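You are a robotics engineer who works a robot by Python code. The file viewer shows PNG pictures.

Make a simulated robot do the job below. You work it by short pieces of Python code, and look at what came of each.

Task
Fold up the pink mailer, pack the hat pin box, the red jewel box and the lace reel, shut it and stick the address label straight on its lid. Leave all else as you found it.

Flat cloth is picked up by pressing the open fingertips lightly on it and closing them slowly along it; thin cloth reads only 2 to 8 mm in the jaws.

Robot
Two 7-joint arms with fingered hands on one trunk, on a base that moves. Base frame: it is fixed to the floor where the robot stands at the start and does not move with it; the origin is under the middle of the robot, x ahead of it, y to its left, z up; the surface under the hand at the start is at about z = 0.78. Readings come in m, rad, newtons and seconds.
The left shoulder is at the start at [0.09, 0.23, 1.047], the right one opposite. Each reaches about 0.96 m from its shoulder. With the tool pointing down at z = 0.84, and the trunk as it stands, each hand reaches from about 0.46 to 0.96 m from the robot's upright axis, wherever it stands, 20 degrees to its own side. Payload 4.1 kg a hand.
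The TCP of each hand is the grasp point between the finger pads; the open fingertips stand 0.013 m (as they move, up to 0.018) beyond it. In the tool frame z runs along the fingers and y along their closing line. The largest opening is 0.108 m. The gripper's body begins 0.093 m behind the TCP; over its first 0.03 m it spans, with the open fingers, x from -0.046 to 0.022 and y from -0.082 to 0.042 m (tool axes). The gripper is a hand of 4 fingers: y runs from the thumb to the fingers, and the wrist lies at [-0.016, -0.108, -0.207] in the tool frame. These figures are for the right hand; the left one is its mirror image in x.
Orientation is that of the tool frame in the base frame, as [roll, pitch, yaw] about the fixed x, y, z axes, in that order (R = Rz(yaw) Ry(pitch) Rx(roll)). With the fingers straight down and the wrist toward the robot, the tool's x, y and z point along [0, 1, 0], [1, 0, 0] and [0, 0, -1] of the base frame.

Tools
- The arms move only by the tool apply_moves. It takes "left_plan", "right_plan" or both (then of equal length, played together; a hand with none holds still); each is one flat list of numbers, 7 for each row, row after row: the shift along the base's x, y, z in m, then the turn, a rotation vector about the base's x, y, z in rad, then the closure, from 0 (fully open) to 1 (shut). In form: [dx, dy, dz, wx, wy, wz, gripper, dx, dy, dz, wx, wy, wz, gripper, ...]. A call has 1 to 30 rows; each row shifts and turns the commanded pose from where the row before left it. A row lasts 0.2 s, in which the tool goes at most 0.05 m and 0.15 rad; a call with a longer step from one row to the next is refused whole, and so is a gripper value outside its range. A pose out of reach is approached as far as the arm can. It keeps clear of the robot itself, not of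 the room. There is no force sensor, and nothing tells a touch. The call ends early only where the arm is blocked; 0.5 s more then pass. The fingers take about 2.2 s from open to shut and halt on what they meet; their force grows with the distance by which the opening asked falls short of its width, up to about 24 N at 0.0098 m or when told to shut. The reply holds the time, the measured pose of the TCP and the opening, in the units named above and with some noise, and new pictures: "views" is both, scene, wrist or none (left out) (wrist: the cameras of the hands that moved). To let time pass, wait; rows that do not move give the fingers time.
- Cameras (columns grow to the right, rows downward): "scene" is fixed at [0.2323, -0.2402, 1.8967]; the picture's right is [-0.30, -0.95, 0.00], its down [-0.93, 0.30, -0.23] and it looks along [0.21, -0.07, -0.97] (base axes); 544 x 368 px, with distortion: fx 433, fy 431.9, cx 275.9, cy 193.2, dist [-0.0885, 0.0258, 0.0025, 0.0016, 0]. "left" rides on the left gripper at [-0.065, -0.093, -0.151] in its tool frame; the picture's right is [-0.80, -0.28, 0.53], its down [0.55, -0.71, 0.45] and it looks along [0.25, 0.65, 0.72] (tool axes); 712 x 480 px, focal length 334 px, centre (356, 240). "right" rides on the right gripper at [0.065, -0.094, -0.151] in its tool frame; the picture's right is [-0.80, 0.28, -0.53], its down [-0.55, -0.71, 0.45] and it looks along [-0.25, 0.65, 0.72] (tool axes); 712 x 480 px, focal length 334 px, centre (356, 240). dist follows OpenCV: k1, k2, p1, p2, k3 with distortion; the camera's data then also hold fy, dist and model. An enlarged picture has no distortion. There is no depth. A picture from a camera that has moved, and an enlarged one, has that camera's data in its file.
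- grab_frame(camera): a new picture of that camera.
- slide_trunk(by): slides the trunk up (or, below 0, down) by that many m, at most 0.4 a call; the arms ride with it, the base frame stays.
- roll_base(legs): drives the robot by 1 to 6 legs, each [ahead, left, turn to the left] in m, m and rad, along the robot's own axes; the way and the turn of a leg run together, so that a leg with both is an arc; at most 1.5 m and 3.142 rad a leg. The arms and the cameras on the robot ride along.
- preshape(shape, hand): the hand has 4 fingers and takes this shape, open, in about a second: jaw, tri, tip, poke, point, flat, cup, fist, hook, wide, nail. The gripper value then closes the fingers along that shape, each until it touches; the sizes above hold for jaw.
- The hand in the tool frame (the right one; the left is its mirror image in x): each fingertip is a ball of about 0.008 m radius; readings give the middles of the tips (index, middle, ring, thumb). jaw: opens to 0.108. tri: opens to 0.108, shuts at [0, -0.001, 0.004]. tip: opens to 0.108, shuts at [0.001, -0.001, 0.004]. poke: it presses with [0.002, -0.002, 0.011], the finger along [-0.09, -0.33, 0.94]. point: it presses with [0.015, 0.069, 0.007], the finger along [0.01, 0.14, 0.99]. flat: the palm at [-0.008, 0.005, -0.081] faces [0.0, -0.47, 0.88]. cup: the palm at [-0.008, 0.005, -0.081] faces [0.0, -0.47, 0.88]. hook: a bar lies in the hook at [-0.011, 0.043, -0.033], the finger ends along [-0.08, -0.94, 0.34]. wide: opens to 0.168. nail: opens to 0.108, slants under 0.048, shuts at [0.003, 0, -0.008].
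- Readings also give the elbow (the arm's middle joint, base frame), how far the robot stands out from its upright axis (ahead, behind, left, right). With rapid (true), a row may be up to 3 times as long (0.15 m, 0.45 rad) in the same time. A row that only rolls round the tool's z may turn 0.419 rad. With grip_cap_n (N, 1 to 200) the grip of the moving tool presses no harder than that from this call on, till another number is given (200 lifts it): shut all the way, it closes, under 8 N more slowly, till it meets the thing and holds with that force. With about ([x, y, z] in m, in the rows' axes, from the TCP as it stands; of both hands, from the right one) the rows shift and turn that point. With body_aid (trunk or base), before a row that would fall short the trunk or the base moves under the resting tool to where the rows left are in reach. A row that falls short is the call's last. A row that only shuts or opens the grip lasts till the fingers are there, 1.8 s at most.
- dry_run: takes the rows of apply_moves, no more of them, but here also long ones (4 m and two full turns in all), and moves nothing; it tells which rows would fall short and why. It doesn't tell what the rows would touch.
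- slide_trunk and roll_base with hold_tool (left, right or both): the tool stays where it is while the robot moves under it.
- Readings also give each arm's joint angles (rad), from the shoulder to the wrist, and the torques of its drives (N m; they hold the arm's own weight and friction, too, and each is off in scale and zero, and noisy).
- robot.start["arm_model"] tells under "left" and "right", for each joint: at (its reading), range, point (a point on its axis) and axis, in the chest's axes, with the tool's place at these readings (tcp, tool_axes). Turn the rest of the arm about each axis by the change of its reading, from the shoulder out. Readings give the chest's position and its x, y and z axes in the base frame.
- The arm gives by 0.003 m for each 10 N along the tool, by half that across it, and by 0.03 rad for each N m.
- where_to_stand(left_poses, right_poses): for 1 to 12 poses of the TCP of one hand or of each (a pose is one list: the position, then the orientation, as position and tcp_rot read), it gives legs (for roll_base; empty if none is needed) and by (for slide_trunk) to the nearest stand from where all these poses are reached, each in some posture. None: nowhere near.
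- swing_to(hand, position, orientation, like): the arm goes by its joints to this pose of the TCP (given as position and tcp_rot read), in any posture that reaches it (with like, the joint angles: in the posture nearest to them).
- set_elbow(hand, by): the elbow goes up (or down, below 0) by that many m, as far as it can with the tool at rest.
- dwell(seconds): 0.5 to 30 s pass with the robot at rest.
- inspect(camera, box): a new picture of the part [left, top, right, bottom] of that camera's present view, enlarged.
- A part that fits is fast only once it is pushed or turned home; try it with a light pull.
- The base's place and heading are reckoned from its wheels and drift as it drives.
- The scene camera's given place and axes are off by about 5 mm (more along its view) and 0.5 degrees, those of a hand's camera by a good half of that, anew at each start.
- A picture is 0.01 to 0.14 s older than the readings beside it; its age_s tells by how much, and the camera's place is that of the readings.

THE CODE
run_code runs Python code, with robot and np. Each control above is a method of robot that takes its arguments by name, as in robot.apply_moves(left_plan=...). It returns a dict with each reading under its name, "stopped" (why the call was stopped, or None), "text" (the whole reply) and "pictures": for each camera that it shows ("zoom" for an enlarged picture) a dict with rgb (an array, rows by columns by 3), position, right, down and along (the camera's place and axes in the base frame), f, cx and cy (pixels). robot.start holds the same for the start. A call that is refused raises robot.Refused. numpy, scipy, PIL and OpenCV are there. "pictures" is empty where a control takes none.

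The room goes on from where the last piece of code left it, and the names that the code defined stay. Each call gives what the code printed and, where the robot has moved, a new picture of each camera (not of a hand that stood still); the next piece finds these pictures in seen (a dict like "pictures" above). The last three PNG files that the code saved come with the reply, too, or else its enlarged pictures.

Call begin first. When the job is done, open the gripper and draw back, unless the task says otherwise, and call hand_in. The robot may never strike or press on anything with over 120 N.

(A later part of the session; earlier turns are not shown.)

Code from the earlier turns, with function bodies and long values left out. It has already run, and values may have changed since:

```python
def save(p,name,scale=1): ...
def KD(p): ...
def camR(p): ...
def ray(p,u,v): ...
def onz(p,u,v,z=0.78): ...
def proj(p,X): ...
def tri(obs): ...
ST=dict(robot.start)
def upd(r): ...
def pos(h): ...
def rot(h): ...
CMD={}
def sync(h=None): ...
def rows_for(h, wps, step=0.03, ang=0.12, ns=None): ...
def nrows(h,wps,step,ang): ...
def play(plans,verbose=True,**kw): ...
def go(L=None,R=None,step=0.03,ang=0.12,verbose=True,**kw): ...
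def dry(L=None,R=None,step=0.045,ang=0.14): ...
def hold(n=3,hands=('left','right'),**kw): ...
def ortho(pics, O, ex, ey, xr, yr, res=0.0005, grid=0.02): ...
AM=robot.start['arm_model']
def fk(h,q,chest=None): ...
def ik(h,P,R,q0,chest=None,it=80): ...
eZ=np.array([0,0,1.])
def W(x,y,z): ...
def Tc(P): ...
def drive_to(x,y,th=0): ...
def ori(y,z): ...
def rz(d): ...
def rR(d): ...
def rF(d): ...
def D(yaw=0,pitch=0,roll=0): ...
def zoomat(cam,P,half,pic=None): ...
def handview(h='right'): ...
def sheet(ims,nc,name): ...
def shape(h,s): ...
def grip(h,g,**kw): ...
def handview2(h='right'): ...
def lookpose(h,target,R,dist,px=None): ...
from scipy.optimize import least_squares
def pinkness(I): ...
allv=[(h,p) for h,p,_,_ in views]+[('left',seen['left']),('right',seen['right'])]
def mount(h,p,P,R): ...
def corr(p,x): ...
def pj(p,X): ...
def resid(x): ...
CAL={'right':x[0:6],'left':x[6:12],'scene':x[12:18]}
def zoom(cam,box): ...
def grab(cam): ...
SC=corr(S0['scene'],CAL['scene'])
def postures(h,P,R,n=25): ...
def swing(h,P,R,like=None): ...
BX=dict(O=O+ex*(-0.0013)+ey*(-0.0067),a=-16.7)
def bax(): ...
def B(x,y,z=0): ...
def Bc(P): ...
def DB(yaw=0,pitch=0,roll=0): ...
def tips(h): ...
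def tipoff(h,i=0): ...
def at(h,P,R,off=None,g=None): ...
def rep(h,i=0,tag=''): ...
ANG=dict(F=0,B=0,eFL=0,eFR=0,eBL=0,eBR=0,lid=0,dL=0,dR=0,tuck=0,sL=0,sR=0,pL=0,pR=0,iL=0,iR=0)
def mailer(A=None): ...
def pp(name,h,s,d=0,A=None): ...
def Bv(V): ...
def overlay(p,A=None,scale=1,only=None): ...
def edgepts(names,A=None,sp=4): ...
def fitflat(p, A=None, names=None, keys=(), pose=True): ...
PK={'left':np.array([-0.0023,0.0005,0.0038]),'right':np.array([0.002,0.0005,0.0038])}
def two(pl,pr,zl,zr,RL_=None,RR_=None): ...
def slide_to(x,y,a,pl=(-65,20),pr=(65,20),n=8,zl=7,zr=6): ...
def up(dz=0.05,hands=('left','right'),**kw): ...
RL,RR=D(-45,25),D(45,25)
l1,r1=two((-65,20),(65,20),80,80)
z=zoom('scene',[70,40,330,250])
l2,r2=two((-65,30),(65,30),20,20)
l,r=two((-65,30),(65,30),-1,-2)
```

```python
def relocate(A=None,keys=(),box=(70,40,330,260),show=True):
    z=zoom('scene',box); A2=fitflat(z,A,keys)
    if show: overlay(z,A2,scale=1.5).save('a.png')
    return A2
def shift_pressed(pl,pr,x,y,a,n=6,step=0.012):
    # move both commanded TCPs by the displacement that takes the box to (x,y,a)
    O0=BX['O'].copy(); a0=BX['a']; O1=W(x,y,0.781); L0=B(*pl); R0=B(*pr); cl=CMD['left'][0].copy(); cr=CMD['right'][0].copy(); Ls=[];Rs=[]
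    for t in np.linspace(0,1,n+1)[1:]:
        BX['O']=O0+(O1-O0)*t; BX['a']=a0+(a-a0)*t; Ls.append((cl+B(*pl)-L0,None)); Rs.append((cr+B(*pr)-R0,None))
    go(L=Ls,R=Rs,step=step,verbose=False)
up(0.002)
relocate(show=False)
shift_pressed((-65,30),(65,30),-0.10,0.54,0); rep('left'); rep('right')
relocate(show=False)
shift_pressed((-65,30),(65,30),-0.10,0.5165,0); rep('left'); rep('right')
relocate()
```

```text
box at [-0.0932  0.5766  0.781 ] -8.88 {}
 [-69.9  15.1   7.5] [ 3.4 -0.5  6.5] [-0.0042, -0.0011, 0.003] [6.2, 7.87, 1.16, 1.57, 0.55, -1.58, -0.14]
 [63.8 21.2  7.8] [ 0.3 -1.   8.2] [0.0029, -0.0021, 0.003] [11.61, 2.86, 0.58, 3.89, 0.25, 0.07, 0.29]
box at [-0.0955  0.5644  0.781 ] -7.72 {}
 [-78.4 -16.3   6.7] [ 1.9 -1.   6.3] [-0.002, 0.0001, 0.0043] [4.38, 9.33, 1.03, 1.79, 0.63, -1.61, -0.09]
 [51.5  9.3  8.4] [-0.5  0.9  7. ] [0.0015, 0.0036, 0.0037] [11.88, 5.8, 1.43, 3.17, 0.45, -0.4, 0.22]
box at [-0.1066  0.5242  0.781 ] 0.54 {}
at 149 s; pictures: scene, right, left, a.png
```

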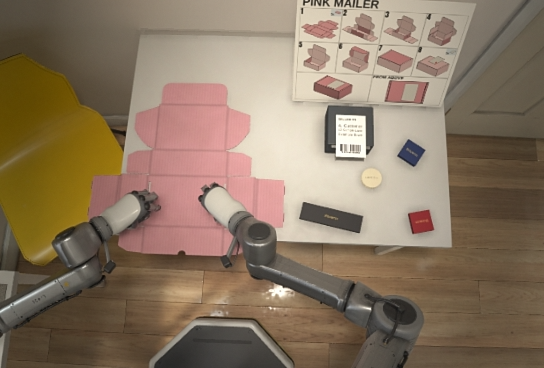

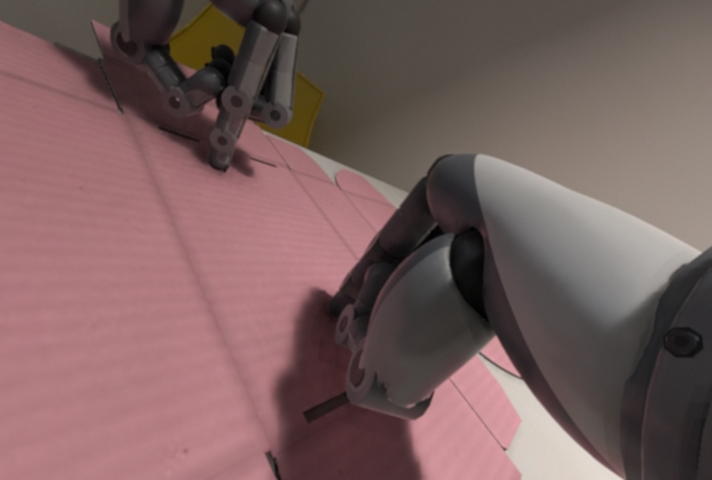

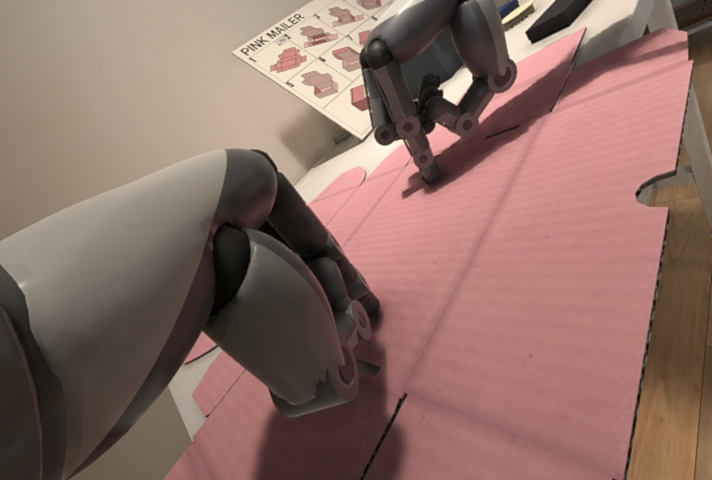

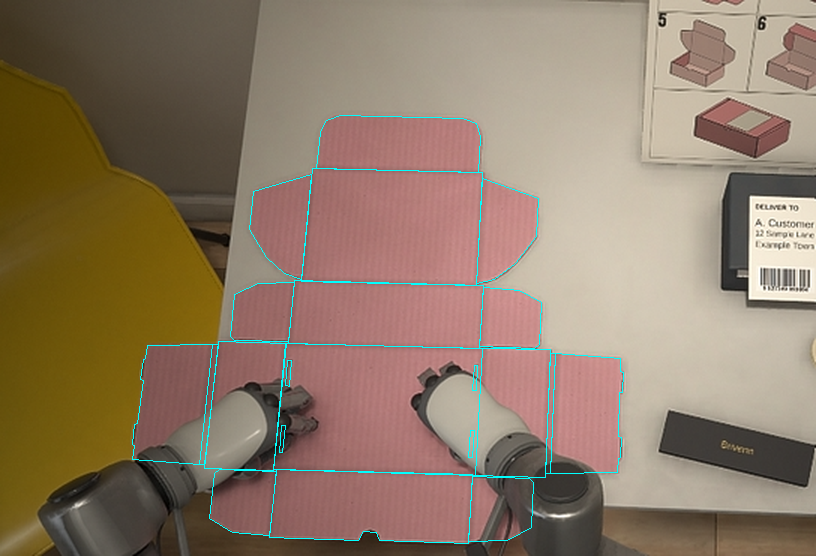

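```python
def chain(pts,r): return [(np.array(a,float),np.array(b,float),r) for a,b in zip(pts[:-1],pts[1:])]
MCP=[(8,36,-82),(-10,38,-84),(-28,36,-84)]; CMC=(5,-28,-100)
FING={
 'poke':[[MCP[0],(5,23,-33),(3,12,-8),(2,1,3.5)],[MCP[1],(-10,35,-35),(-10,6,-35),(-9,-3,-49)],[MCP[2],(-28,30,-38),(-28,3,-38),(-27,-7,-54)],[CMC,(5,-46,-52),(5,-21,-26),(7,-1,-41)]],
 'point':[[MCP[0],(12,53,-34),(14,64,-8),(15,69,1)],[MCP[1],(-11,28,-37),(-11,0,-43),(-11,-8,-59)],[MCP[2],(-27,26,-40),(-27,0,-46),(-27,-10,-62)],[CMC,(10,-15,-51),(10,14,-28),(11,36,-29)]],
 'flat':[[MCP[0],(10,69,-43),(11,88,-24),(11,98,-19)],[MCP[1],(-11,75,-48),(-12,96,-25),(-12,106,-14)],[MCP[2],(-30,71,-48),(-32,88,-27),(-34,96,-17)],[CMC,(10,6,-58),(13,35,-34),(14,53,-29)]],
 'jaw0':[[MCP[0],(9,51,-33),(9,59,-8),(9,61,4)],[MCP[1],(-10,62,-40),(-10,65,-11),(-10,62,4)],[MCP[2],(-28,62,-43),(-28,65,-15),(-28,62,0)],[CMC,(0,-44,-52),(-4,-56,-20),(-7,-61,2)]],
 'jaw1':[[MCP[0],(9,26,-30),(9,15,-5),(9,7,4)],[MCP[1],(-10,36,-33),(-10,20,-8),(-10,7,4)],[MCP[2],(-28,36,-36),(-28,20,-11),(-28,7,0)],[CMC,(3,-26,-48),(2,-14,-14),(1,-8,3)]]}
def hand(h,P,R,sh,g=0,elbow=None):
    F=FING[sh] if sh!='jaw' else list(np.array(FING['jaw0'])*(1-g)+np.array(FING['jaw1'])*g)
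    C=[]
    for nm,f in zip(('idx','mid','ring','thumb'),F):
        for k,c in enumerate(chain(f,9)): C.append((nm+str(k),c[0],c[1],(16 if nm=='thumb' and k==0 else 8 if k==2 else 9)))
    for x in (4,-12,-28): C.append(('palm',np.array([x,-50,-122.]),np.array([x,22,-93.]),18))
    C.append(('flange',np.array([-16,-75,-148.]),np.array([-16,-90,-175.]),36)); C.append(('wrist',np.array([-16,-100,-195.]),np.array([-16,-108,-207.]),58)); C.append(('cam',np.array([65,-94,-151.]),np.array([30,-100,-170.]),20))
    m=np.array([1 if h=='right' else -1,1,1])
    return [(n,P+R.apply(a*m/1000),P+R.apply(b*m/1000),r/1000) for n,a,b,r in C]
def spheres(C):
    N=[];X=[];Rr=[]
    for n,a,b,r in C:
        k=max(2,int(np.linalg.norm(b-a)/0.005)+1)
        for t in np.linspace(0,1,k): N.append(n); X.append(a+(b-a)*t); Rr.append(r)
    return np.array(N),np.array(X),np.array(Rr)
def polydist(q,poly):
    d=np.full(len(q),1e9); ins=np.zeros(len(q),bool)
    for i in range(len(poly)):
        a,b=poly[i],poly[(i+1)%len(poly)]; t=np.clip((q-a)@(b-a)/((b-a)@(b-a)),0,1); d=np.minimum(d,np.linalg.norm(q-a-t[:,None]*(b-a),axis=1))
        ins^=((a[1]>q[:,1])!=(b[1]>q[:,1]))&(q[:,0]<(b[0]-a[0])*(q[:,1]-a[1])/(b[1]-a[1]+1e-12)+a[0])
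    return np.where(ins,0,d)
BOXES={'table':([-0.288,0.427,0.72],[0.59,1.023,0.781]),'printer':([0.24,0.66,0.78],[0.385,0.81,0.88]),'hat':([0.19,0.455,0.78],[0.36,0.535,0.81]),'wall':([-1,1.04,0],[1,1.2,2]),'sheet':([0.16,0.82,0.78],[0.6,1.0,1.05])}
def clear(C,A=None,other=None,lim=6,skip=()):
    N,X,Rr=spheres(C); out={}
    def add(nm,d):
        for n in set(N[d<lim]): 
            if (n,nm) not in skip and n not in skip: out[n+'-'+nm]=round(float(d[N==n].min()))
    T=Tc(X)
    for nm,(lo,hi) in BOXES.items(): add(nm,(np.linalg.norm(np.maximum(0,np.maximum(lo-T,T-hi)),axis=1)-Rr)*1000)
    a,b=bax(); d=X-BX['O']; Q=np.stack([d@a,d@b,d@eZ],-1)*1000
    for nm,(o,a,u,n,poly) in mailer(A).items():
        if nm.startswith('slot'): continue
        w=Q-o; add(nm,np.hypot(polydist(np.c_[w@a,w@u],poly),w@n)-Rr*1000-0.8)
    if other is not None:
        N2,X2,R2=spheres(other); add('OTHER',((np.linalg.norm(X[:,None]-X2[None],axis=2)-R2[None]).min(1)-Rr)*1000)
    return out
PT={'right':np.array([0.015,0.0687,0.001]),'left':np.array([-0.015,0.0687,0.001])}
def arcF(th,r=57,x=40,d=9): return Bv(pp('F',x,r,-d,{'F':th}))[0]
RL=D(-80,15); HL=at('left',B(-25,12,3),RL,PK['left']); CL=hand('left',HL[0],HL[1],'poke')
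print(clear(CL,{'F':135}))
path=[]; q=ST['right_joint angles']
for th,pit in ((-15,55),(0,55),(20,55),(40,50),(60,45),(80,40),(100,35),(120,25),(135,20)):
    w=at('right',arcF(th),D(35,pit),PT['right']); path.append(w); q,e,pts=ik('right',w[0],w[1],q)
    print(th,np.round(q,2),round(e,4),clear(hand('right',w[0],w[1],'point'),{'F':max(th,0)},CL))
```

```text
{'idx2-table': -5, 'idx2-base': -7, 'thumb0-F': 2}
-15 [-0.31  0.12 -0.57  1.57 -0.35  0.36  0.29] 0.0 {}
0 [-0.3   0.19 -0.64  1.68 -0.11  0.27  0.09] 0.0 {'idx1-F': -4, 'idx2-F': -1, 'idx0-F': 5}
20 [-0.3   0.22 -0.67  1.78  0.01  0.19 -0.01] 0.0 {'idx2-F': 0, 'idx1-F': 1}
40 [-0.3   0.23 -0.66  1.9  -0.09 -0.    0.1 ] 0.0 {'idx2-F': 0, 'idx1-F': 2}
60 [-0.25  0.28 -0.69  1.95 -0.29 -0.17  0.37] 0.0 {'idx2-F': 0, 'idx1-F': 4}
80 [-0.11  0.4  -0.78  1.99 -0.44 -0.35  0.66] 0.0 {'idx2-F': 0, 'idx1-F': 6}
100 [ 0.05  0.52 -0.9   2.02 -0.43 -0.52  0.84] 0.0 {'idx2-F': 0}
120 [ 0.26  0.62 -1.03  2.09 -0.21 -0.79  0.88] 0.0 {'idx2-F': 0}
135 [ 0.35  0.64 -1.05  2.09 -0.08 -0.88  0.86] 0.0 {'idx2-F': 0}
at 149 s; pictures: none, as the robot has not moved
```

```python
up(0.04)
HL=at('left',B(-25,20,2),RL,PK['left']); HL0=at('left',B(-25,20,40),RL,PK['left'])
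go(R=(W(0.1,0.42,0.92),D(35,40)))
shape('right','point')
print(dry(L=[HL0,HL])[:150])
go(L=HL0); go(L=HL,step=0.01); rep('left')
pre=[at('right',W(-0.04,0.35,0.83),D(35,55),PT['right']),at('right',W(-0.06,0.36,0.757),D(35,55),PT['right'])]
t=dry(R=pre+path); print(t[:300])
if t.startswith('every'):
    go(R=pre+path[:1]); rep('right'); go(R=path[1:5],step=0.008); rep('right'); rep('left')
    overlay(grab('right'),{'F':60},only=['F','base','eFL']).save('a.png')
```

```text
right pos [ 0.3589 -0.2372  0.9202] err [-0.0016  0.0004  0.0002] rerr 0.005 w 0.0
every row is in reach
left fingertips at the last pose, as now bent (base frame): [[0.556, -0.062, 0.784], [0.572, -0.046, 0.835], [0.59, -0.043, 0.84
left pos [ 0.5601 -0.0595  0.8239] err [ 0.0013  0.0017 -0.0006] rerr 0.005 w 0.0002
left pos [ 0.5594 -0.0621  0.7931] err [ 0.0006 -0.0009  0.0066] rerr 0.003 w 0.0002
 [-26.   19.8   8.7] [ 0.6 -0.9  6.6] [-0.0031, -0.0012, 0.0032] [12.57, 4.6, 1.27, -1.48, -0.08, -2.0, -0.31]
every row is in reach
right fingertips at the last pose, as now bent (base frame): [[0.48, -0.104, 0.831], [0.398, -0.153, 0.862], [0.397, -0.169, 0.868], [0.441, -0.118, 0.846]]
right pos [ 0.3649 -0.0975  0.704 ] err [-0.0006  0.0035  0.0009] rerr 0.007 w 0.0
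 [  37.1 -124.8  -21.2] [-0.6  3.5  0.9] [0.0148, 0.0684, 0.0001] [3.35, -4.31, -1.49, 9.04, -0.47, 0.64, 0.31]
right pos [ 0.3705 -0.1069  0.7797] err [-0.0018  0.002   0.0005] rerr 0.007 w 0.1036
 [  38.7 -110.3   45.1] [-1.8  2.   0.5] [0.0159, 0.0665, 0.0005] [8.09, -1.15, 2.22, 12.15, -0.81, 0.7, 0.44]
 [-22.1  23.3   8.5] [ 2.4 -1.4  6.4] [-0.0022, 0.0029, 0.0043] [11.12, 3.71, 1.68, -0.63, -0.1, -1.78, -0.26]
at 162 s; pictures: scene, right, left, a.png
```

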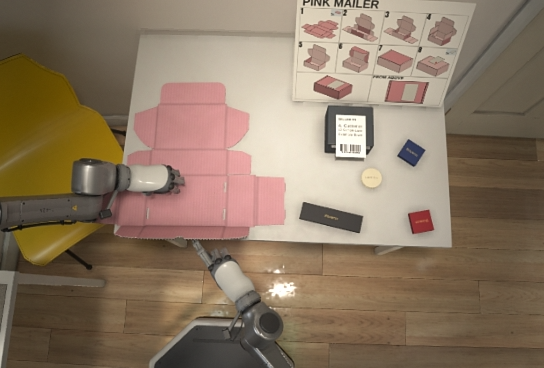

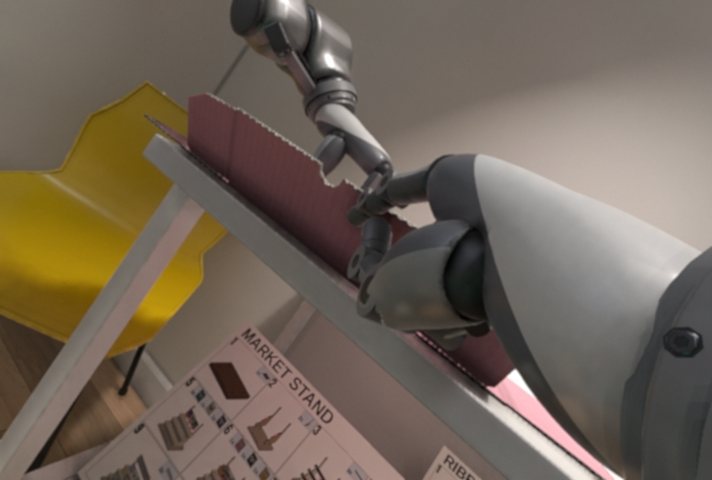

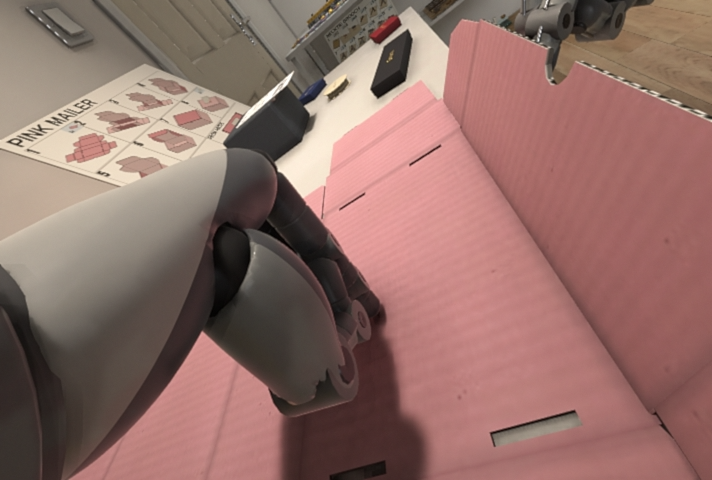

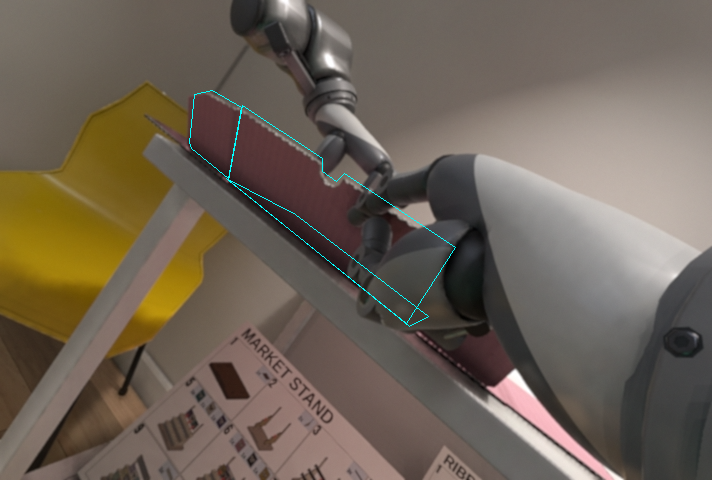

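```python
go(R=path[5:8],step=0.008); rep('right'); rep('left'); hold(3,verbose=False)
p1=grab('left'); I1=overlay(p1,{'F':120},only=['F','base','eFR','slot0','slot1','slot2','slot3'])
go(R=at('right',arcF(100),D(35,25),PT['right']),step=0.008,verbose=False); go(R=at('right',arcF(70),D(35,25),PT['right']),step=0.008,verbose=False); go(R=at('right',arcF(45),D(35,25),PT['right']),step=0.008,verbose=False)
robot.dwell(seconds=1)
p2=grab('left'); I2=overlay(p2,{'F':90},only=['F','base','eFR'])
sheet([I1,I2],2,'a.png')
```

```text
right pos [ 0.4105 -0.1287  0.8102] err [-0.0026  0.0026  0.0023] rerr 0.009 w 0.0001
 [ 39.  -52.5  59. ] [-2.6  2.6  2.3] [0.0142, 0.0689, -0.0005] [14.3, 5.3, 7.43, 7.11, -1.41, -0.33, 0.38]
 [-23.5  23.5   8.8] [ 2.6 -3.3  7.1] [-0.0023, -0.0003, 0.0038] [9.95, 5.73, -0.71, -0.27, -0.26, -2.34, -0.18]
at 170 s; pictures: scene, right, a.png
```

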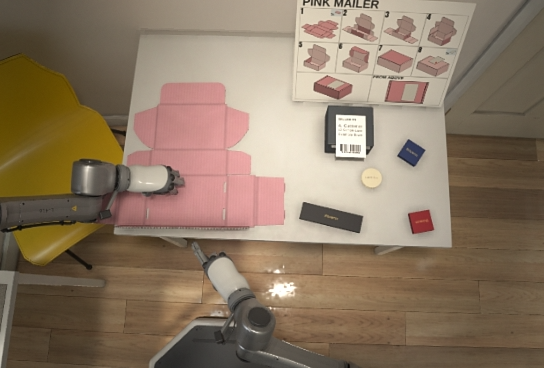

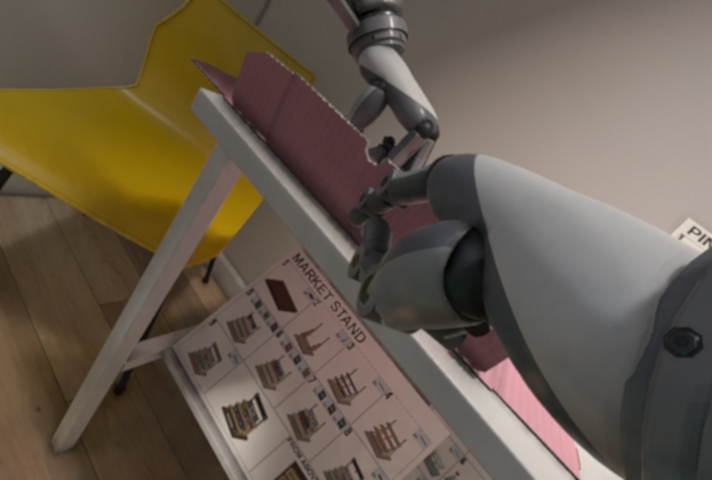

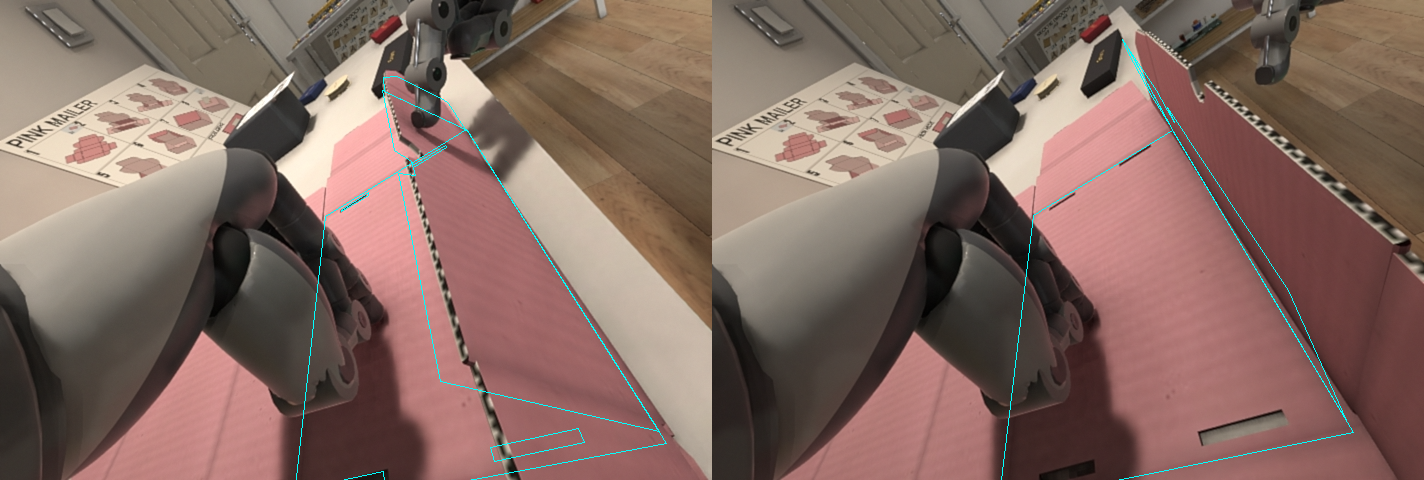

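```python
def fitpts(items,keys,A=None,pose=False,commit=False):
    # items: (pic,panel,(h,s),(u,v))
    A={**ANG,**(A or {})}; O0=BX['O'].copy(); a0=BX['a']; n=len(keys)
    def f(x):
        if pose: BX['O']=O0+W(x[n],x[n+1],0)/1000; BX['a']=a0+x[n+2]
        A2={**A,**dict(zip(keys,x))}
        return np.concatenate([proj(p,Bv(pp(nm,*hs,A=A2)))[0]-uv for p,nm,hs,uv in items]+[x[n:]*0.02])
    s=least_squares(f,np.r_[[A[k] for k in keys],np.zeros(3 if pose else 0)].astype(float)); f(s.x)
    out=dict(zip(keys,np.round(s.x,1))); print({k:float(v) for k,v in out.items()},'pose',np.round(s.x[n:],1),'res',np.round(s.fun[:2*len(items)],0))
    if commit: ANG.update(out)
    return out
fitpts([(p1,'F',(-104.5,72),(465,362)),(p1,'F',(-11,72),(409,161))],['F'],{'F':115})
fitpts([(p2,'F',(-104.5,72),(1403-712,243)),(p2,'F',(-11,72),(1209-712,85))],['F'],{'F':80})
```

```text
{'F': 113.3} pose [] res [-1.  2.  0. -4.]
{'F': 76.0} pose [] res [ 1. 12.  4. -0.]
at 170 s; pictures: none, as the robot has not moved
```

```python
wF=lambda th,pit,r=57: at('right',arcF(th,r),D(35,pit),PT['right'])
go(R=[wF(70,25),wF(95,25),wF(120,25),wF(139,20)],step=0.008); rep('right'); hold(3,verbose=False)
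p1=grab('left'); I1=overlay(p1,{'F':133},only=['F','base','eFR'])
go(R=[wF(120,25),wF(100,25),wF(80,25),wF(60,25)],step=0.01,verbose=False)
robot.dwell(seconds=1)
p2=grab('left'); I2=overlay(p2,{'F':90},only=['F','base','eFR'])
sheet([I1,I2],2,'a.png')
```

```text
right pos [ 0.4238 -0.1354  0.8066] err [-0.0026  0.002   0.0028] rerr 0.010 w 0.1037
 [ 39.4 -36.7  49.8] [-2.6  2.   2.8] [0.0148, 0.0682, -0.0006] [15.45, 4.69, 8.07, 5.7, -1.46, -0.23, 0.41]
at 179 s; pictures: scene, right, left, a.png
```

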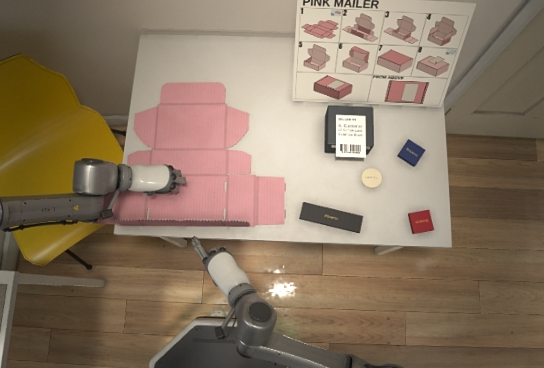

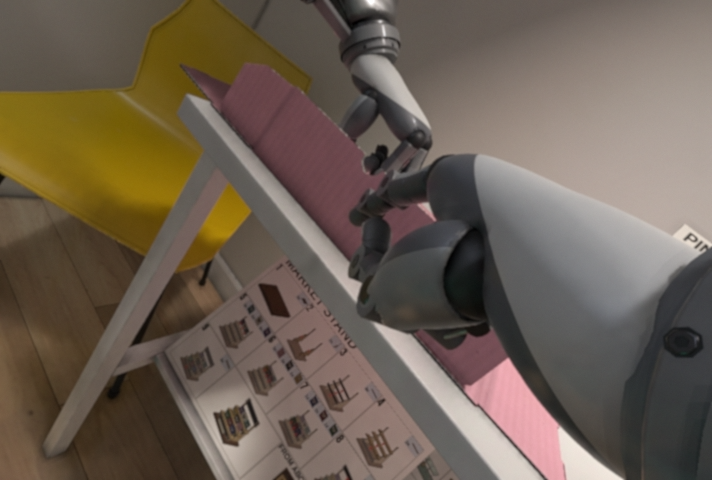

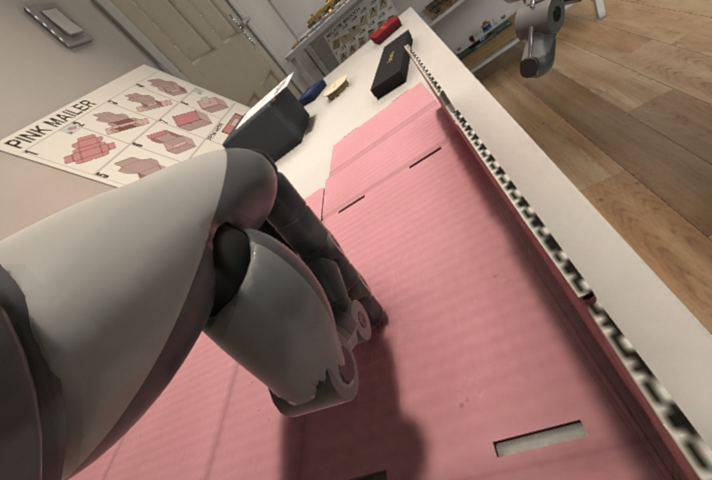

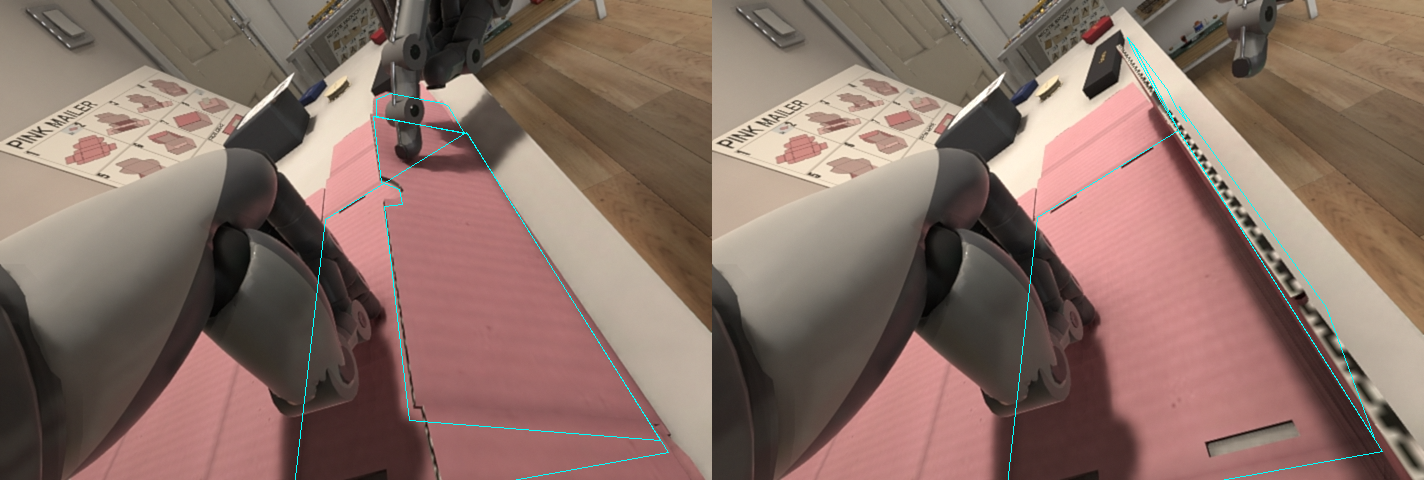

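```python
ANG['F']=94
def mind(C,A=None,other=None,skip=('idx2',),lim=40,skipP=()):
    c=clear(C,A,other,lim=lim,skip=skip); c={k:v for k,v in c.items() if k.split('-')[1] not in skipP}
    if not c: return lim,''
    k=min(c,key=c.get); return c[k],k
def margin(h,q):
    lo,hi=np.array(AM[h]['range']).T; return float(np.min(np.minimum(q-lo,hi-q)))
QS=np.array([0.9,0.8,-1.21,1.89,0.48,-1.28,1.37])
Osave,asave=BX['O'].copy(),BX['a']
BX['a']=20
res_=[]
for sh,off in (('poke',PK['right']),('point',PT['right'])):
  for xy in ((60,0),(80,0),(80,-20),(60,-20),(90,15)):
    for yaw in (50,65,80,95):
      for pit in (10,25,40):
        w=at('right',B(*xy,9.5),DB(yaw,pit),off); C=hand('right',w[0],w[1],sh)
        m=min(mind(C,{'B':b},skip=('idx2','idx1')) for b in (110,130))
        if m[0]>0:
            q,e,_=ik('right',w[0],w[1],QS,it=50); res_.append((m,sh,xy,yaw,pit,round(margin('right',q),2),round(e,3)))
for r_ in sorted(res_,key=lambda r:-r[0][0])[:14]: print(r_)
print()
for yaw in (-90,-105,-120):
  for pit in (20,35,50):
    out=[]
    for th in (55,90,130):
        w=at('left',Bv(pp('B',-85,60,-9,{'B':th}))[0],DB(yaw,pit),PT['left']); q,e,pts=ik('left',w[0],w[1],QS,it=60)
        out.append((mind(hand('left',w[0],w[1],'point'),{'B':th},skip=('idx2','idx1')),round(margin('left',q),2),round(e,3)))
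    print(yaw,pit,out,Tc(pts[3]))
BX['O'],BX['a']=Osave,asave
```

```text
((2, 'mid0-dR'), 'point', (80, 0), 65, 25, 0.88, np.float64(0.0))
((2, 'mid0-dR'), 'point', (80, -20), 80, 25, 0.76, np.float64(0.0))
((2, 'thumb0-eFR'), 'point', (90, 15), 50, 25, 0.93, np.float64(0.0))

-90 20 [((-16, 'palm-dL'), 0.96, np.float64(0.0)), ((1, 'palm-dL'), 0.91, np.float64(0.0)), ((9, 'thumb1-eBL'), 0.87, np.float64(0.0))] [-0.5864  0.2385  1.151 ]
-90 35 [((-7, 'idx0-dL'), 1.0, np.float64(0.0)), ((2, 'idx0-dL'), 1.18, np.float64(0.0)), ((-2, 'thumb1-eBL'), 1.1, np.float64(0.0))] [-0.5809  0.1985  1.0635]
-90 50 [((-4, 'idx0-eBL'), 0.69, np.float64(0.0)), ((0, 'thumb0-eBL'), 0.97, np.float64(0.0)), ((-8, 'thumb2-eBL'), 1.09, np.float64(0.0))] [-0.5382  0.1723  0.981 ]
-105 20 [((-14, 'palm-dL'), 0.73, np.float64(0.0)), ((9, 'idx0-dL'), 1.0, np.float64(0.0)), ((21, 'thumb1-eBL'), 0.99, np.float64(0.0))] [-0.5543  0.265   1.1222]
-105 35 [((-6, 'idx0-dL'), 0.38, np.float64(0.0)), ((11, 'idx0-dL'), 0.8, np.float64(0.0)), ((10, 'thumb1-eBL'), 0.97, np.float64(0.0))] [-0.5379  0.251   1.0634]
-105 50 [((4, 'idx0-dL'), 0.02, np.float64(0.086)), ((12, 'idx0-eBL'), 0.41, np.float64(0.0)), ((-4, 'thumb0-eBL'), 0.69, np.float64(0.0))] [-0.4917  0.2474  1.0039]
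-120 20 [((-12, 'palm-dL'), 0.02, np.float64(0.134)), ((15, 'idx0-dL'), 0.55, np.float64(0.0)), ((29, 'idx0-B'), 0.79, np.float64(0.0))] [-0.5003  0.3024  1.1002]
-120 35 [((4, 'idx0-dL'), 0.02, np.float64(0.21)), ((18, 'idx0-dL'), 0.02, np.float64(0.078)), ((21, 'thumb1-eBL'), 0.52, np.float64(0.0))] [-0.4575  0.3034  1.0485]
-120 50 [((10, 'idx0-dL'), 0.02, np.float64(0.255)), ((19, 'thumb0-table'), 0.02, np.float64(0.179)), ((6, 'thumb0-table'), 0.02, np.float64(0.071))] [-0.402   0.3245  1.0414]
at 179 s; pictures: none, as the robot has not moved
```

```python
for z in (0.45,0.6,0.8,0.9): print(z,[np.round(Tc(onz(SC,u,v,z))[:2],2) for u,v in ((22,55),(45,72),(75,100),(0,62),(22,272))])
pl_=corr(allv[10][1],CAL['left'])
print(tri([(SC,22,54),(pl_,215,377)]),Tc(tri([(SC,22,54),(pl_,215,377)])[0]))
piv=B(-24,23,0)
go(L=at('left',B(-25,21,6),RL,PK['left']),verbose=False)
RP=D(20,20)
p0=B(92,-82,16); wp=[at('right',B(80,-125,45),RP,PT['right']),at('right',B(92,-95,16),RP,PT['right']),at('right',p0,RP,PT['right'])]
for da in (5,10,15,20,25):
    c=B(92,-77.5,16); wp.append(at('right',piv+rz(da).apply(c-piv),rz(da)*RP,PT['right']))
print(dry(R=wp)[:100]); print(clear(hand('right',wp[2][0],wp[2][1],'point')))
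go(R=wp[:3],step=0.015); go(R=wp[3:],step=0.006)
BX['O']=piv+rz(25).apply(BX['O']-piv); BX['a']+=25
relocate(box=(40,40,330,270))
```

```text
0.45 [array([-0.88,  1.15]), array([-0.77,  1.07]), array([-0.63,  0.96]), array([-0.96,  1.12]), array([-0.73,  0.32])]
0.6 [array([-0.77,  1.06]), array([-0.68,  0.99]), array([-0.55,  0.89]), array([-0.85,  1.03]), array([-0.64,  0.32])]
0.8 [array([-0.63,  0.94]), array([-0.55,  0.89]), array([-0.44,  0.8 ]), array([-0.7 ,  0.92]), array([-0.52,  0.32])]
0.9 [array([-0.56,  0.88]), array([-0.49,  0.83]), array([-0.39,  0.75]), array([-0.62,  0.86]), array([-0.46,  0.32])]
(array([0.514 , 0.0333, 1.3909]), [0.1101, 0.1101]) [-0.2071  0.4716  1.3909]
every row is in reach
right fingertips at the last pose, as now bent (base frame): [[0.468, -0.189, 
{'idx2-F': 4}
right pos [ 0.3559 -0.1509  0.7764] err [-0.0003  0.0027  0.002 ] rerr 0.008 w 0.1039
right pos [ 0.4175 -0.2294  0.7763] err [0.0001 0.001  0.0019] rerr 0.004 w 0.0
box at [-0.1008  0.5512  0.781 ] 16.78 {}
at 186 s; pictures: scene, right, a.png
```

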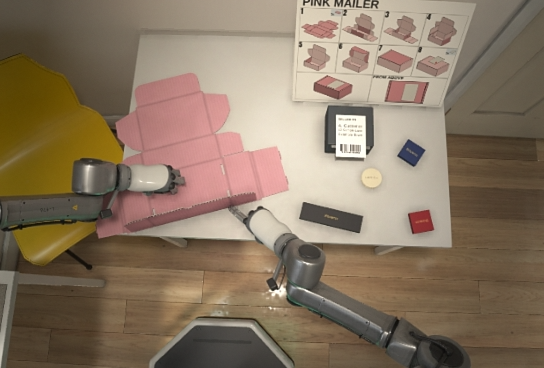

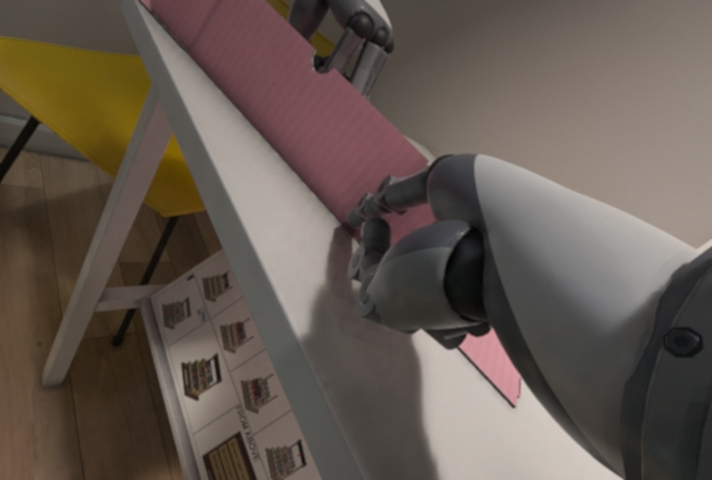

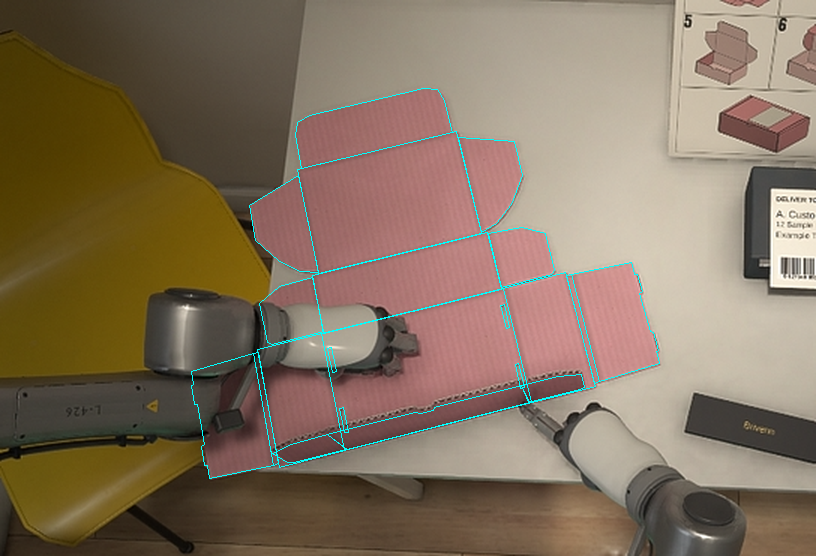

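```python
go(L=(CMD['left'][0]-eZ*0.0015,None),verbose=False); rep('left')
a_,b_=bax()
go(R=(CMD['right'][0]+b_*0.024-a_*0.004,None),step=0.005)
BX['a']+=8
relocate(box=(40,40,330,270)); print(Tc(Bv(pp('dL',80,64))),Tc(Bv(pp('dL',105,64))))
```

```text
[-41.1   2.8  10.3] [ 0.6 -1.1  3.8] [-0.0044, -0.0091, -0.0009] [14.09, 4.52, 2.49, -0.51, -0.08, -0.81, -0.01]
right pos [ 0.4392 -0.2258  0.7766] err [-0.0024  0.0019  0.0022] rerr 0.004 w 0.1036
box at [-0.1051  0.5603  0.781 ] 23.43 {}
[[-0.3409  0.6995  0.7822]] [[-0.3508  0.7225  0.7822]]
at 188 s; pictures: scene, right, a.png
```

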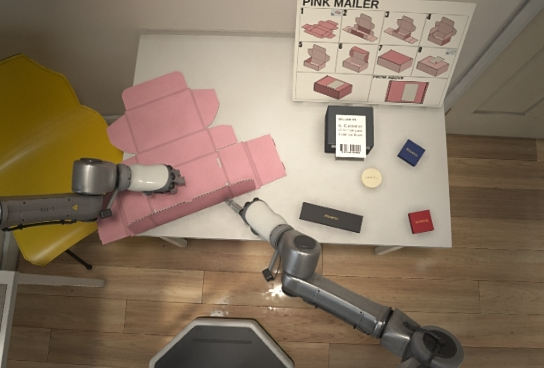

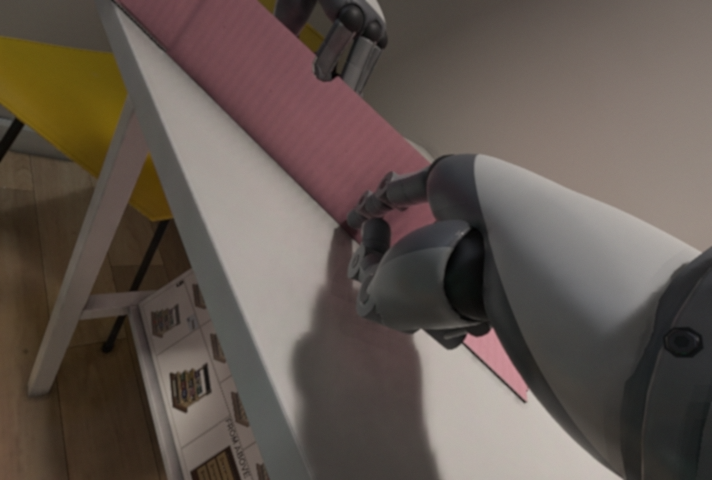

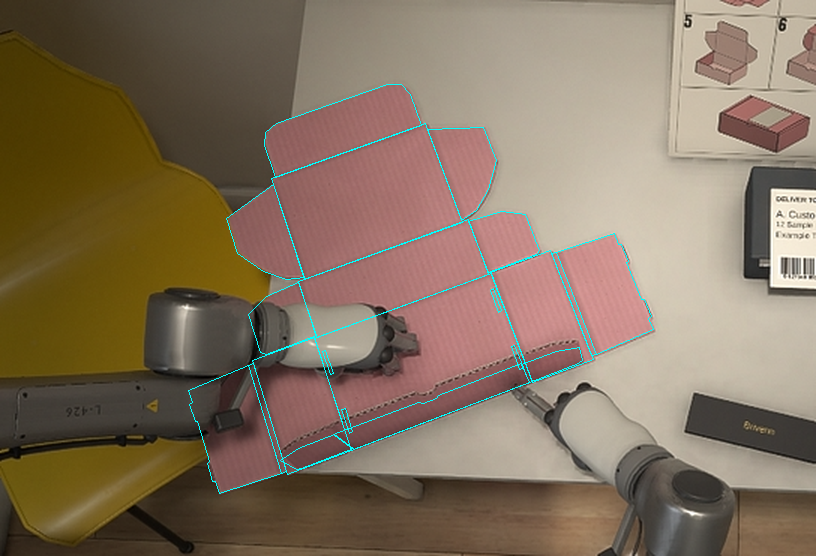

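```python
a_,b_=bax()
go(R=(CMD['right'][0]-b_*0.03+eZ*0.01,None),step=0.01,verbose=False); up(0.12)
go(L=(W(-0.42,0.55,0.93),DB(-85,30)),step=0.045); shape('left','point'); shape('right','poke')
relocate(keys=('F',),box=(40,40,330,270))
RH=DB(70,15); HR=at('right',B(5,12,1),RH,PK['right']); CR=hand('right',HR[0],HR[1],'poke')
print(mind(CR,{'B':100,'lid':22}),clear(CR,{'B':100,'lid':22}))
pathB=[]; q=ST['left_joint angles']
def onpanel(nm,h,s,A,d=9): return Bv(pp(nm,h,s,-d,A))[0]
for th,yaw,pit in ((-8,-85,52),(0,-85,52),(15,-88,52),(30,-92,50),(45,-96,45),(60,-100,40),(75,-102,35),(90,-104,30),(105,-106,28)):
    w=at('left',onpanel('dL',80,42,{'B':th}),DB(yaw,pit),PT['left']); pathB.append(w); q,e,pts=ik('left',w[0],w[1],q)
    print(th,round(margin('left',q),2),round(e,4),Tc(pts[5]),clear(hand('left',w[0],w[1],'point'),{'B':max(th,0)},CR))
```

```text
left pos [0.6613 0.2065 0.9294] err [ 0.0008 -0.0001 -0.0006] rerr 0.004 w 0.0002
box at [-0.1058  0.5612  0.781 ] 24.04 {}
(-38, 'wrist-dR') {'idx2-table': -7, 'idx2-base': -9, 'idx1-base': 4, 'ring1-B': 5, 'ring0-B': 2, 'wrist-lid': -3, 'flange-lid': -4, 'ring0-lid': -9, 'mid0-lid': 2, 'palm-lid': -18, 'flange-dR': -16, 'wrist-dR': -38, 'palm-dR': 0, 'wrist-tuck': 4}
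-8 0.02 0.0937 [-0.5396  0.5375  0.7899] {}
0 0.02 0.0844 [-0.5444  0.5462  0.8037] {'idx1-dL': -6, 'idx2-dL': -2, 'idx0-dL': 6}
15 0.02 0.0849 [-0.5533  0.5642  0.8339] {'idx1-dL': -5, 'idx2-dL': -1, 'idx0-dL': 6}
30 0.02 0.0929 [-0.562   0.5836  0.8698] {'idx1-dL': -4, 'idx2-dL': -1, 'idx0-dL': 5}
45 0.02 0.0566 [-0.5675  0.6042  0.9132] {'idx1-dL': -3, 'idx2-dL': -1, 'idx0-dL': 4}
60 0.43 0.0 [-0.5639  0.6095  0.9548] {'idx1-dL': -1, 'idx2-dL': 0, 'idx0-dL': 4}
75 0.81 0.0 [-0.5455  0.5873  0.9955] {'idx2-dL': 0, 'idx1-dL': 1}
90 0.93 0.0 [-0.5234  0.5622  1.0257] {'idx2-dL': 0, 'idx1-dL': 2}
105 1.0 0.0 [-0.5042  0.5355  1.0318] {'idx2-dL': 0, 'idx1-dL': 4}
at 197 s; pictures: scene, right, left, a.png
```

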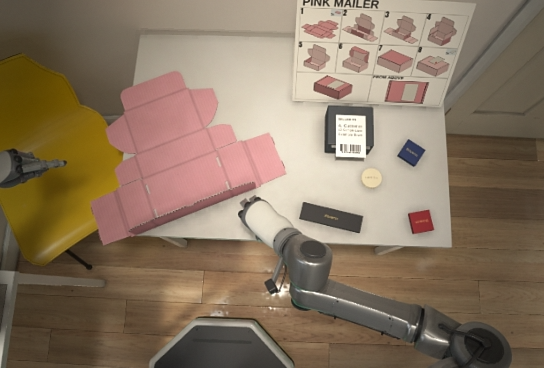

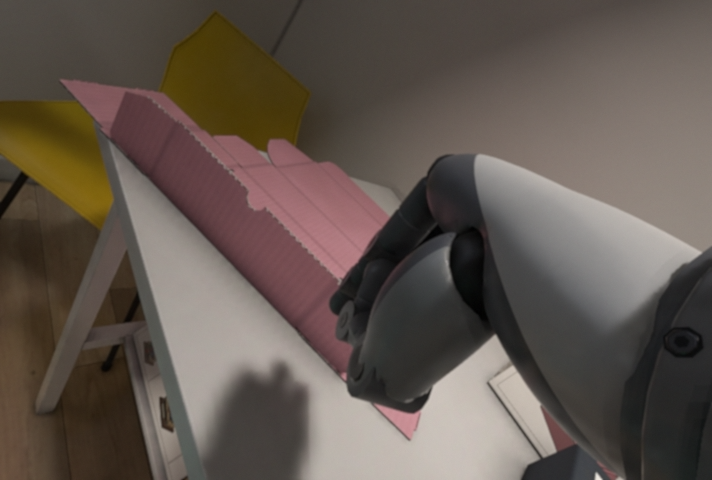

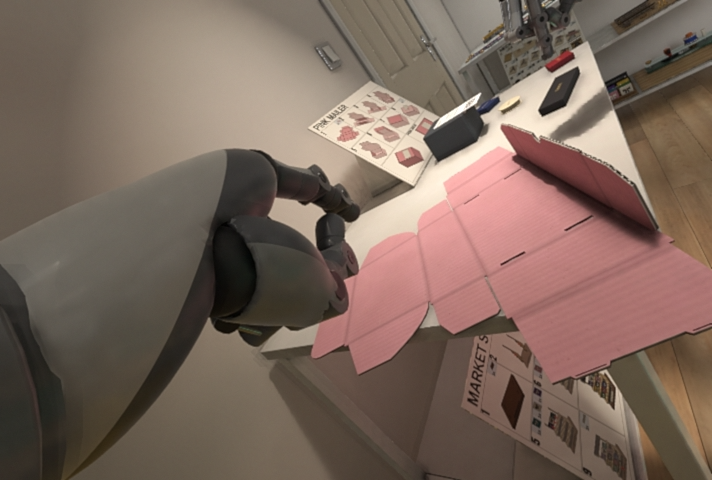

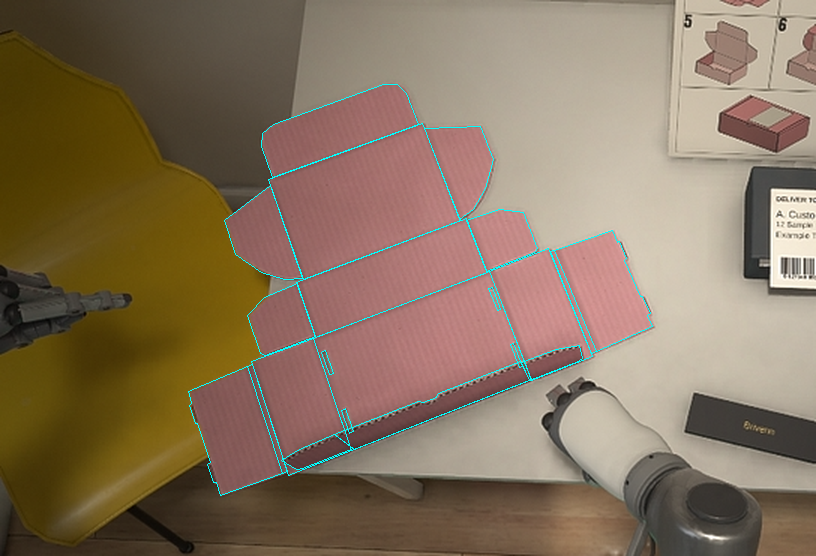

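```python
print(Tc(pos('left')),Tc(pos('right')))
go(L=(CMD['left'][0]+eZ*0.05,None),R=(W(0.15,0.52,1.05),D(60,20)),step=0.04)
r=upd(robot.slide_trunk(by=-0.13)); sync(); print(Tc(pos('left')),Tc(pos('right')),ST['chest position'])
def search_hold(h,xys,As,yaws,pits,shapes=('poke','point'),rolls=(0,),top=8,other=None):
    res_=[]
    for sh in shapes:
      off=(PK if sh=='poke' else PT)[h]
      for xy in xys:
        for yaw in yaws:
          for pit in pits:
           for rol in rolls:
            w=at(h,B(*xy,9.5),DB(yaw,pit,rol),off); C=hand(h,w[0],w[1],sh)
            m=min(mind(C,A,other,skip=('idx2',('idx1','base'),('idx1','table')),lim=20) for A in As)
            res_.append((m,sh,xy,yaw,pit,rol,w))
    for r_ in sorted(res_,key=lambda r:-r[0][0])[:top]:
        q,e,_=ik(h,r_[-1][0],r_[-1][1],QS,it=50); print(r_[:-1],round(margin(h,q),2),round(float(e),3))
search_hold('right',[(30,-25),(30,-10),(55,-25),(55,-10)],[{'B':100,'lid':15}],(60,75,90),(15,30),rolls=(0,-15))
q=ST['left_joint angles']
for w in pathB: q,e,pts=ik('left',w[0],w[1],q); print(round(margin('left',q),2),round(e,3),Tc(pts[3]))
```

```text
[-0.4202  0.5506  0.9295] [0.0715 0.4623 0.9072]
left pos [0.6617 0.2071 0.9808] err [0.0012 0.0005 0.0008] rerr 0.004 w 0.1038
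right pos [ 0.4359 -0.3164  1.0509] err [-0.0014  0.0024  0.0009] rerr 0.007 w 0.0001
[-0.4214  0.5498  0.8503] [0.149  0.5159 0.9226] [-0.0541, 0.0742, 1.0872]
((14, 'thumb1-base'), 'poke', (55, -25), 90, 30, 0) 0.7 0.0
((13, 'thumb1-base'), 'point', (30, -10), 90, 15, -15) 0.86 0.0
((13, 'thumb1-sR'), 'point', (55, -10), 90, 15, -15) 0.88 0.0
((12, 'wrist-dR'), 'poke', (55, -10), 90, 15, -15) 0.79 0.0
((12, 'thumb1-base'), 'point', (30, -10), 75, 15, 0) 0.79 0.0
((12, 'thumb1-sR'), 'point', (55, -10), 75, 15, 0) 0.74 0.0
((11, 'thumb0-eFR'), 'point', (55, -25), 90, 15, -15) 0.87 0.0
((10, 'thumb0-eFR'), 'poke', (55, -10), 90, 30, -15) 0.93 0.0
0.03 0.022 [-0.4457  0.3175  0.9312]
0.04 0.014 [-0.4491  0.3207  0.9407]
0.02 0.015 [-0.4506  0.3276  0.957 ]
0.35 0.0 [-0.4735  0.3123  0.9509]
0.62 0.0 [-0.5202  0.292   0.9791]
0.76 0.0 [-0.5489  0.2764  1.005 ]
0.86 0.0 [-0.5774  0.2542  1.0312]
0.93 0.0 [-0.5966  0.2355  1.0554]
0.99 0.0 [-0.6097  0.2184  1.065 ]
at 202 s; pictures: scene, right, left
```

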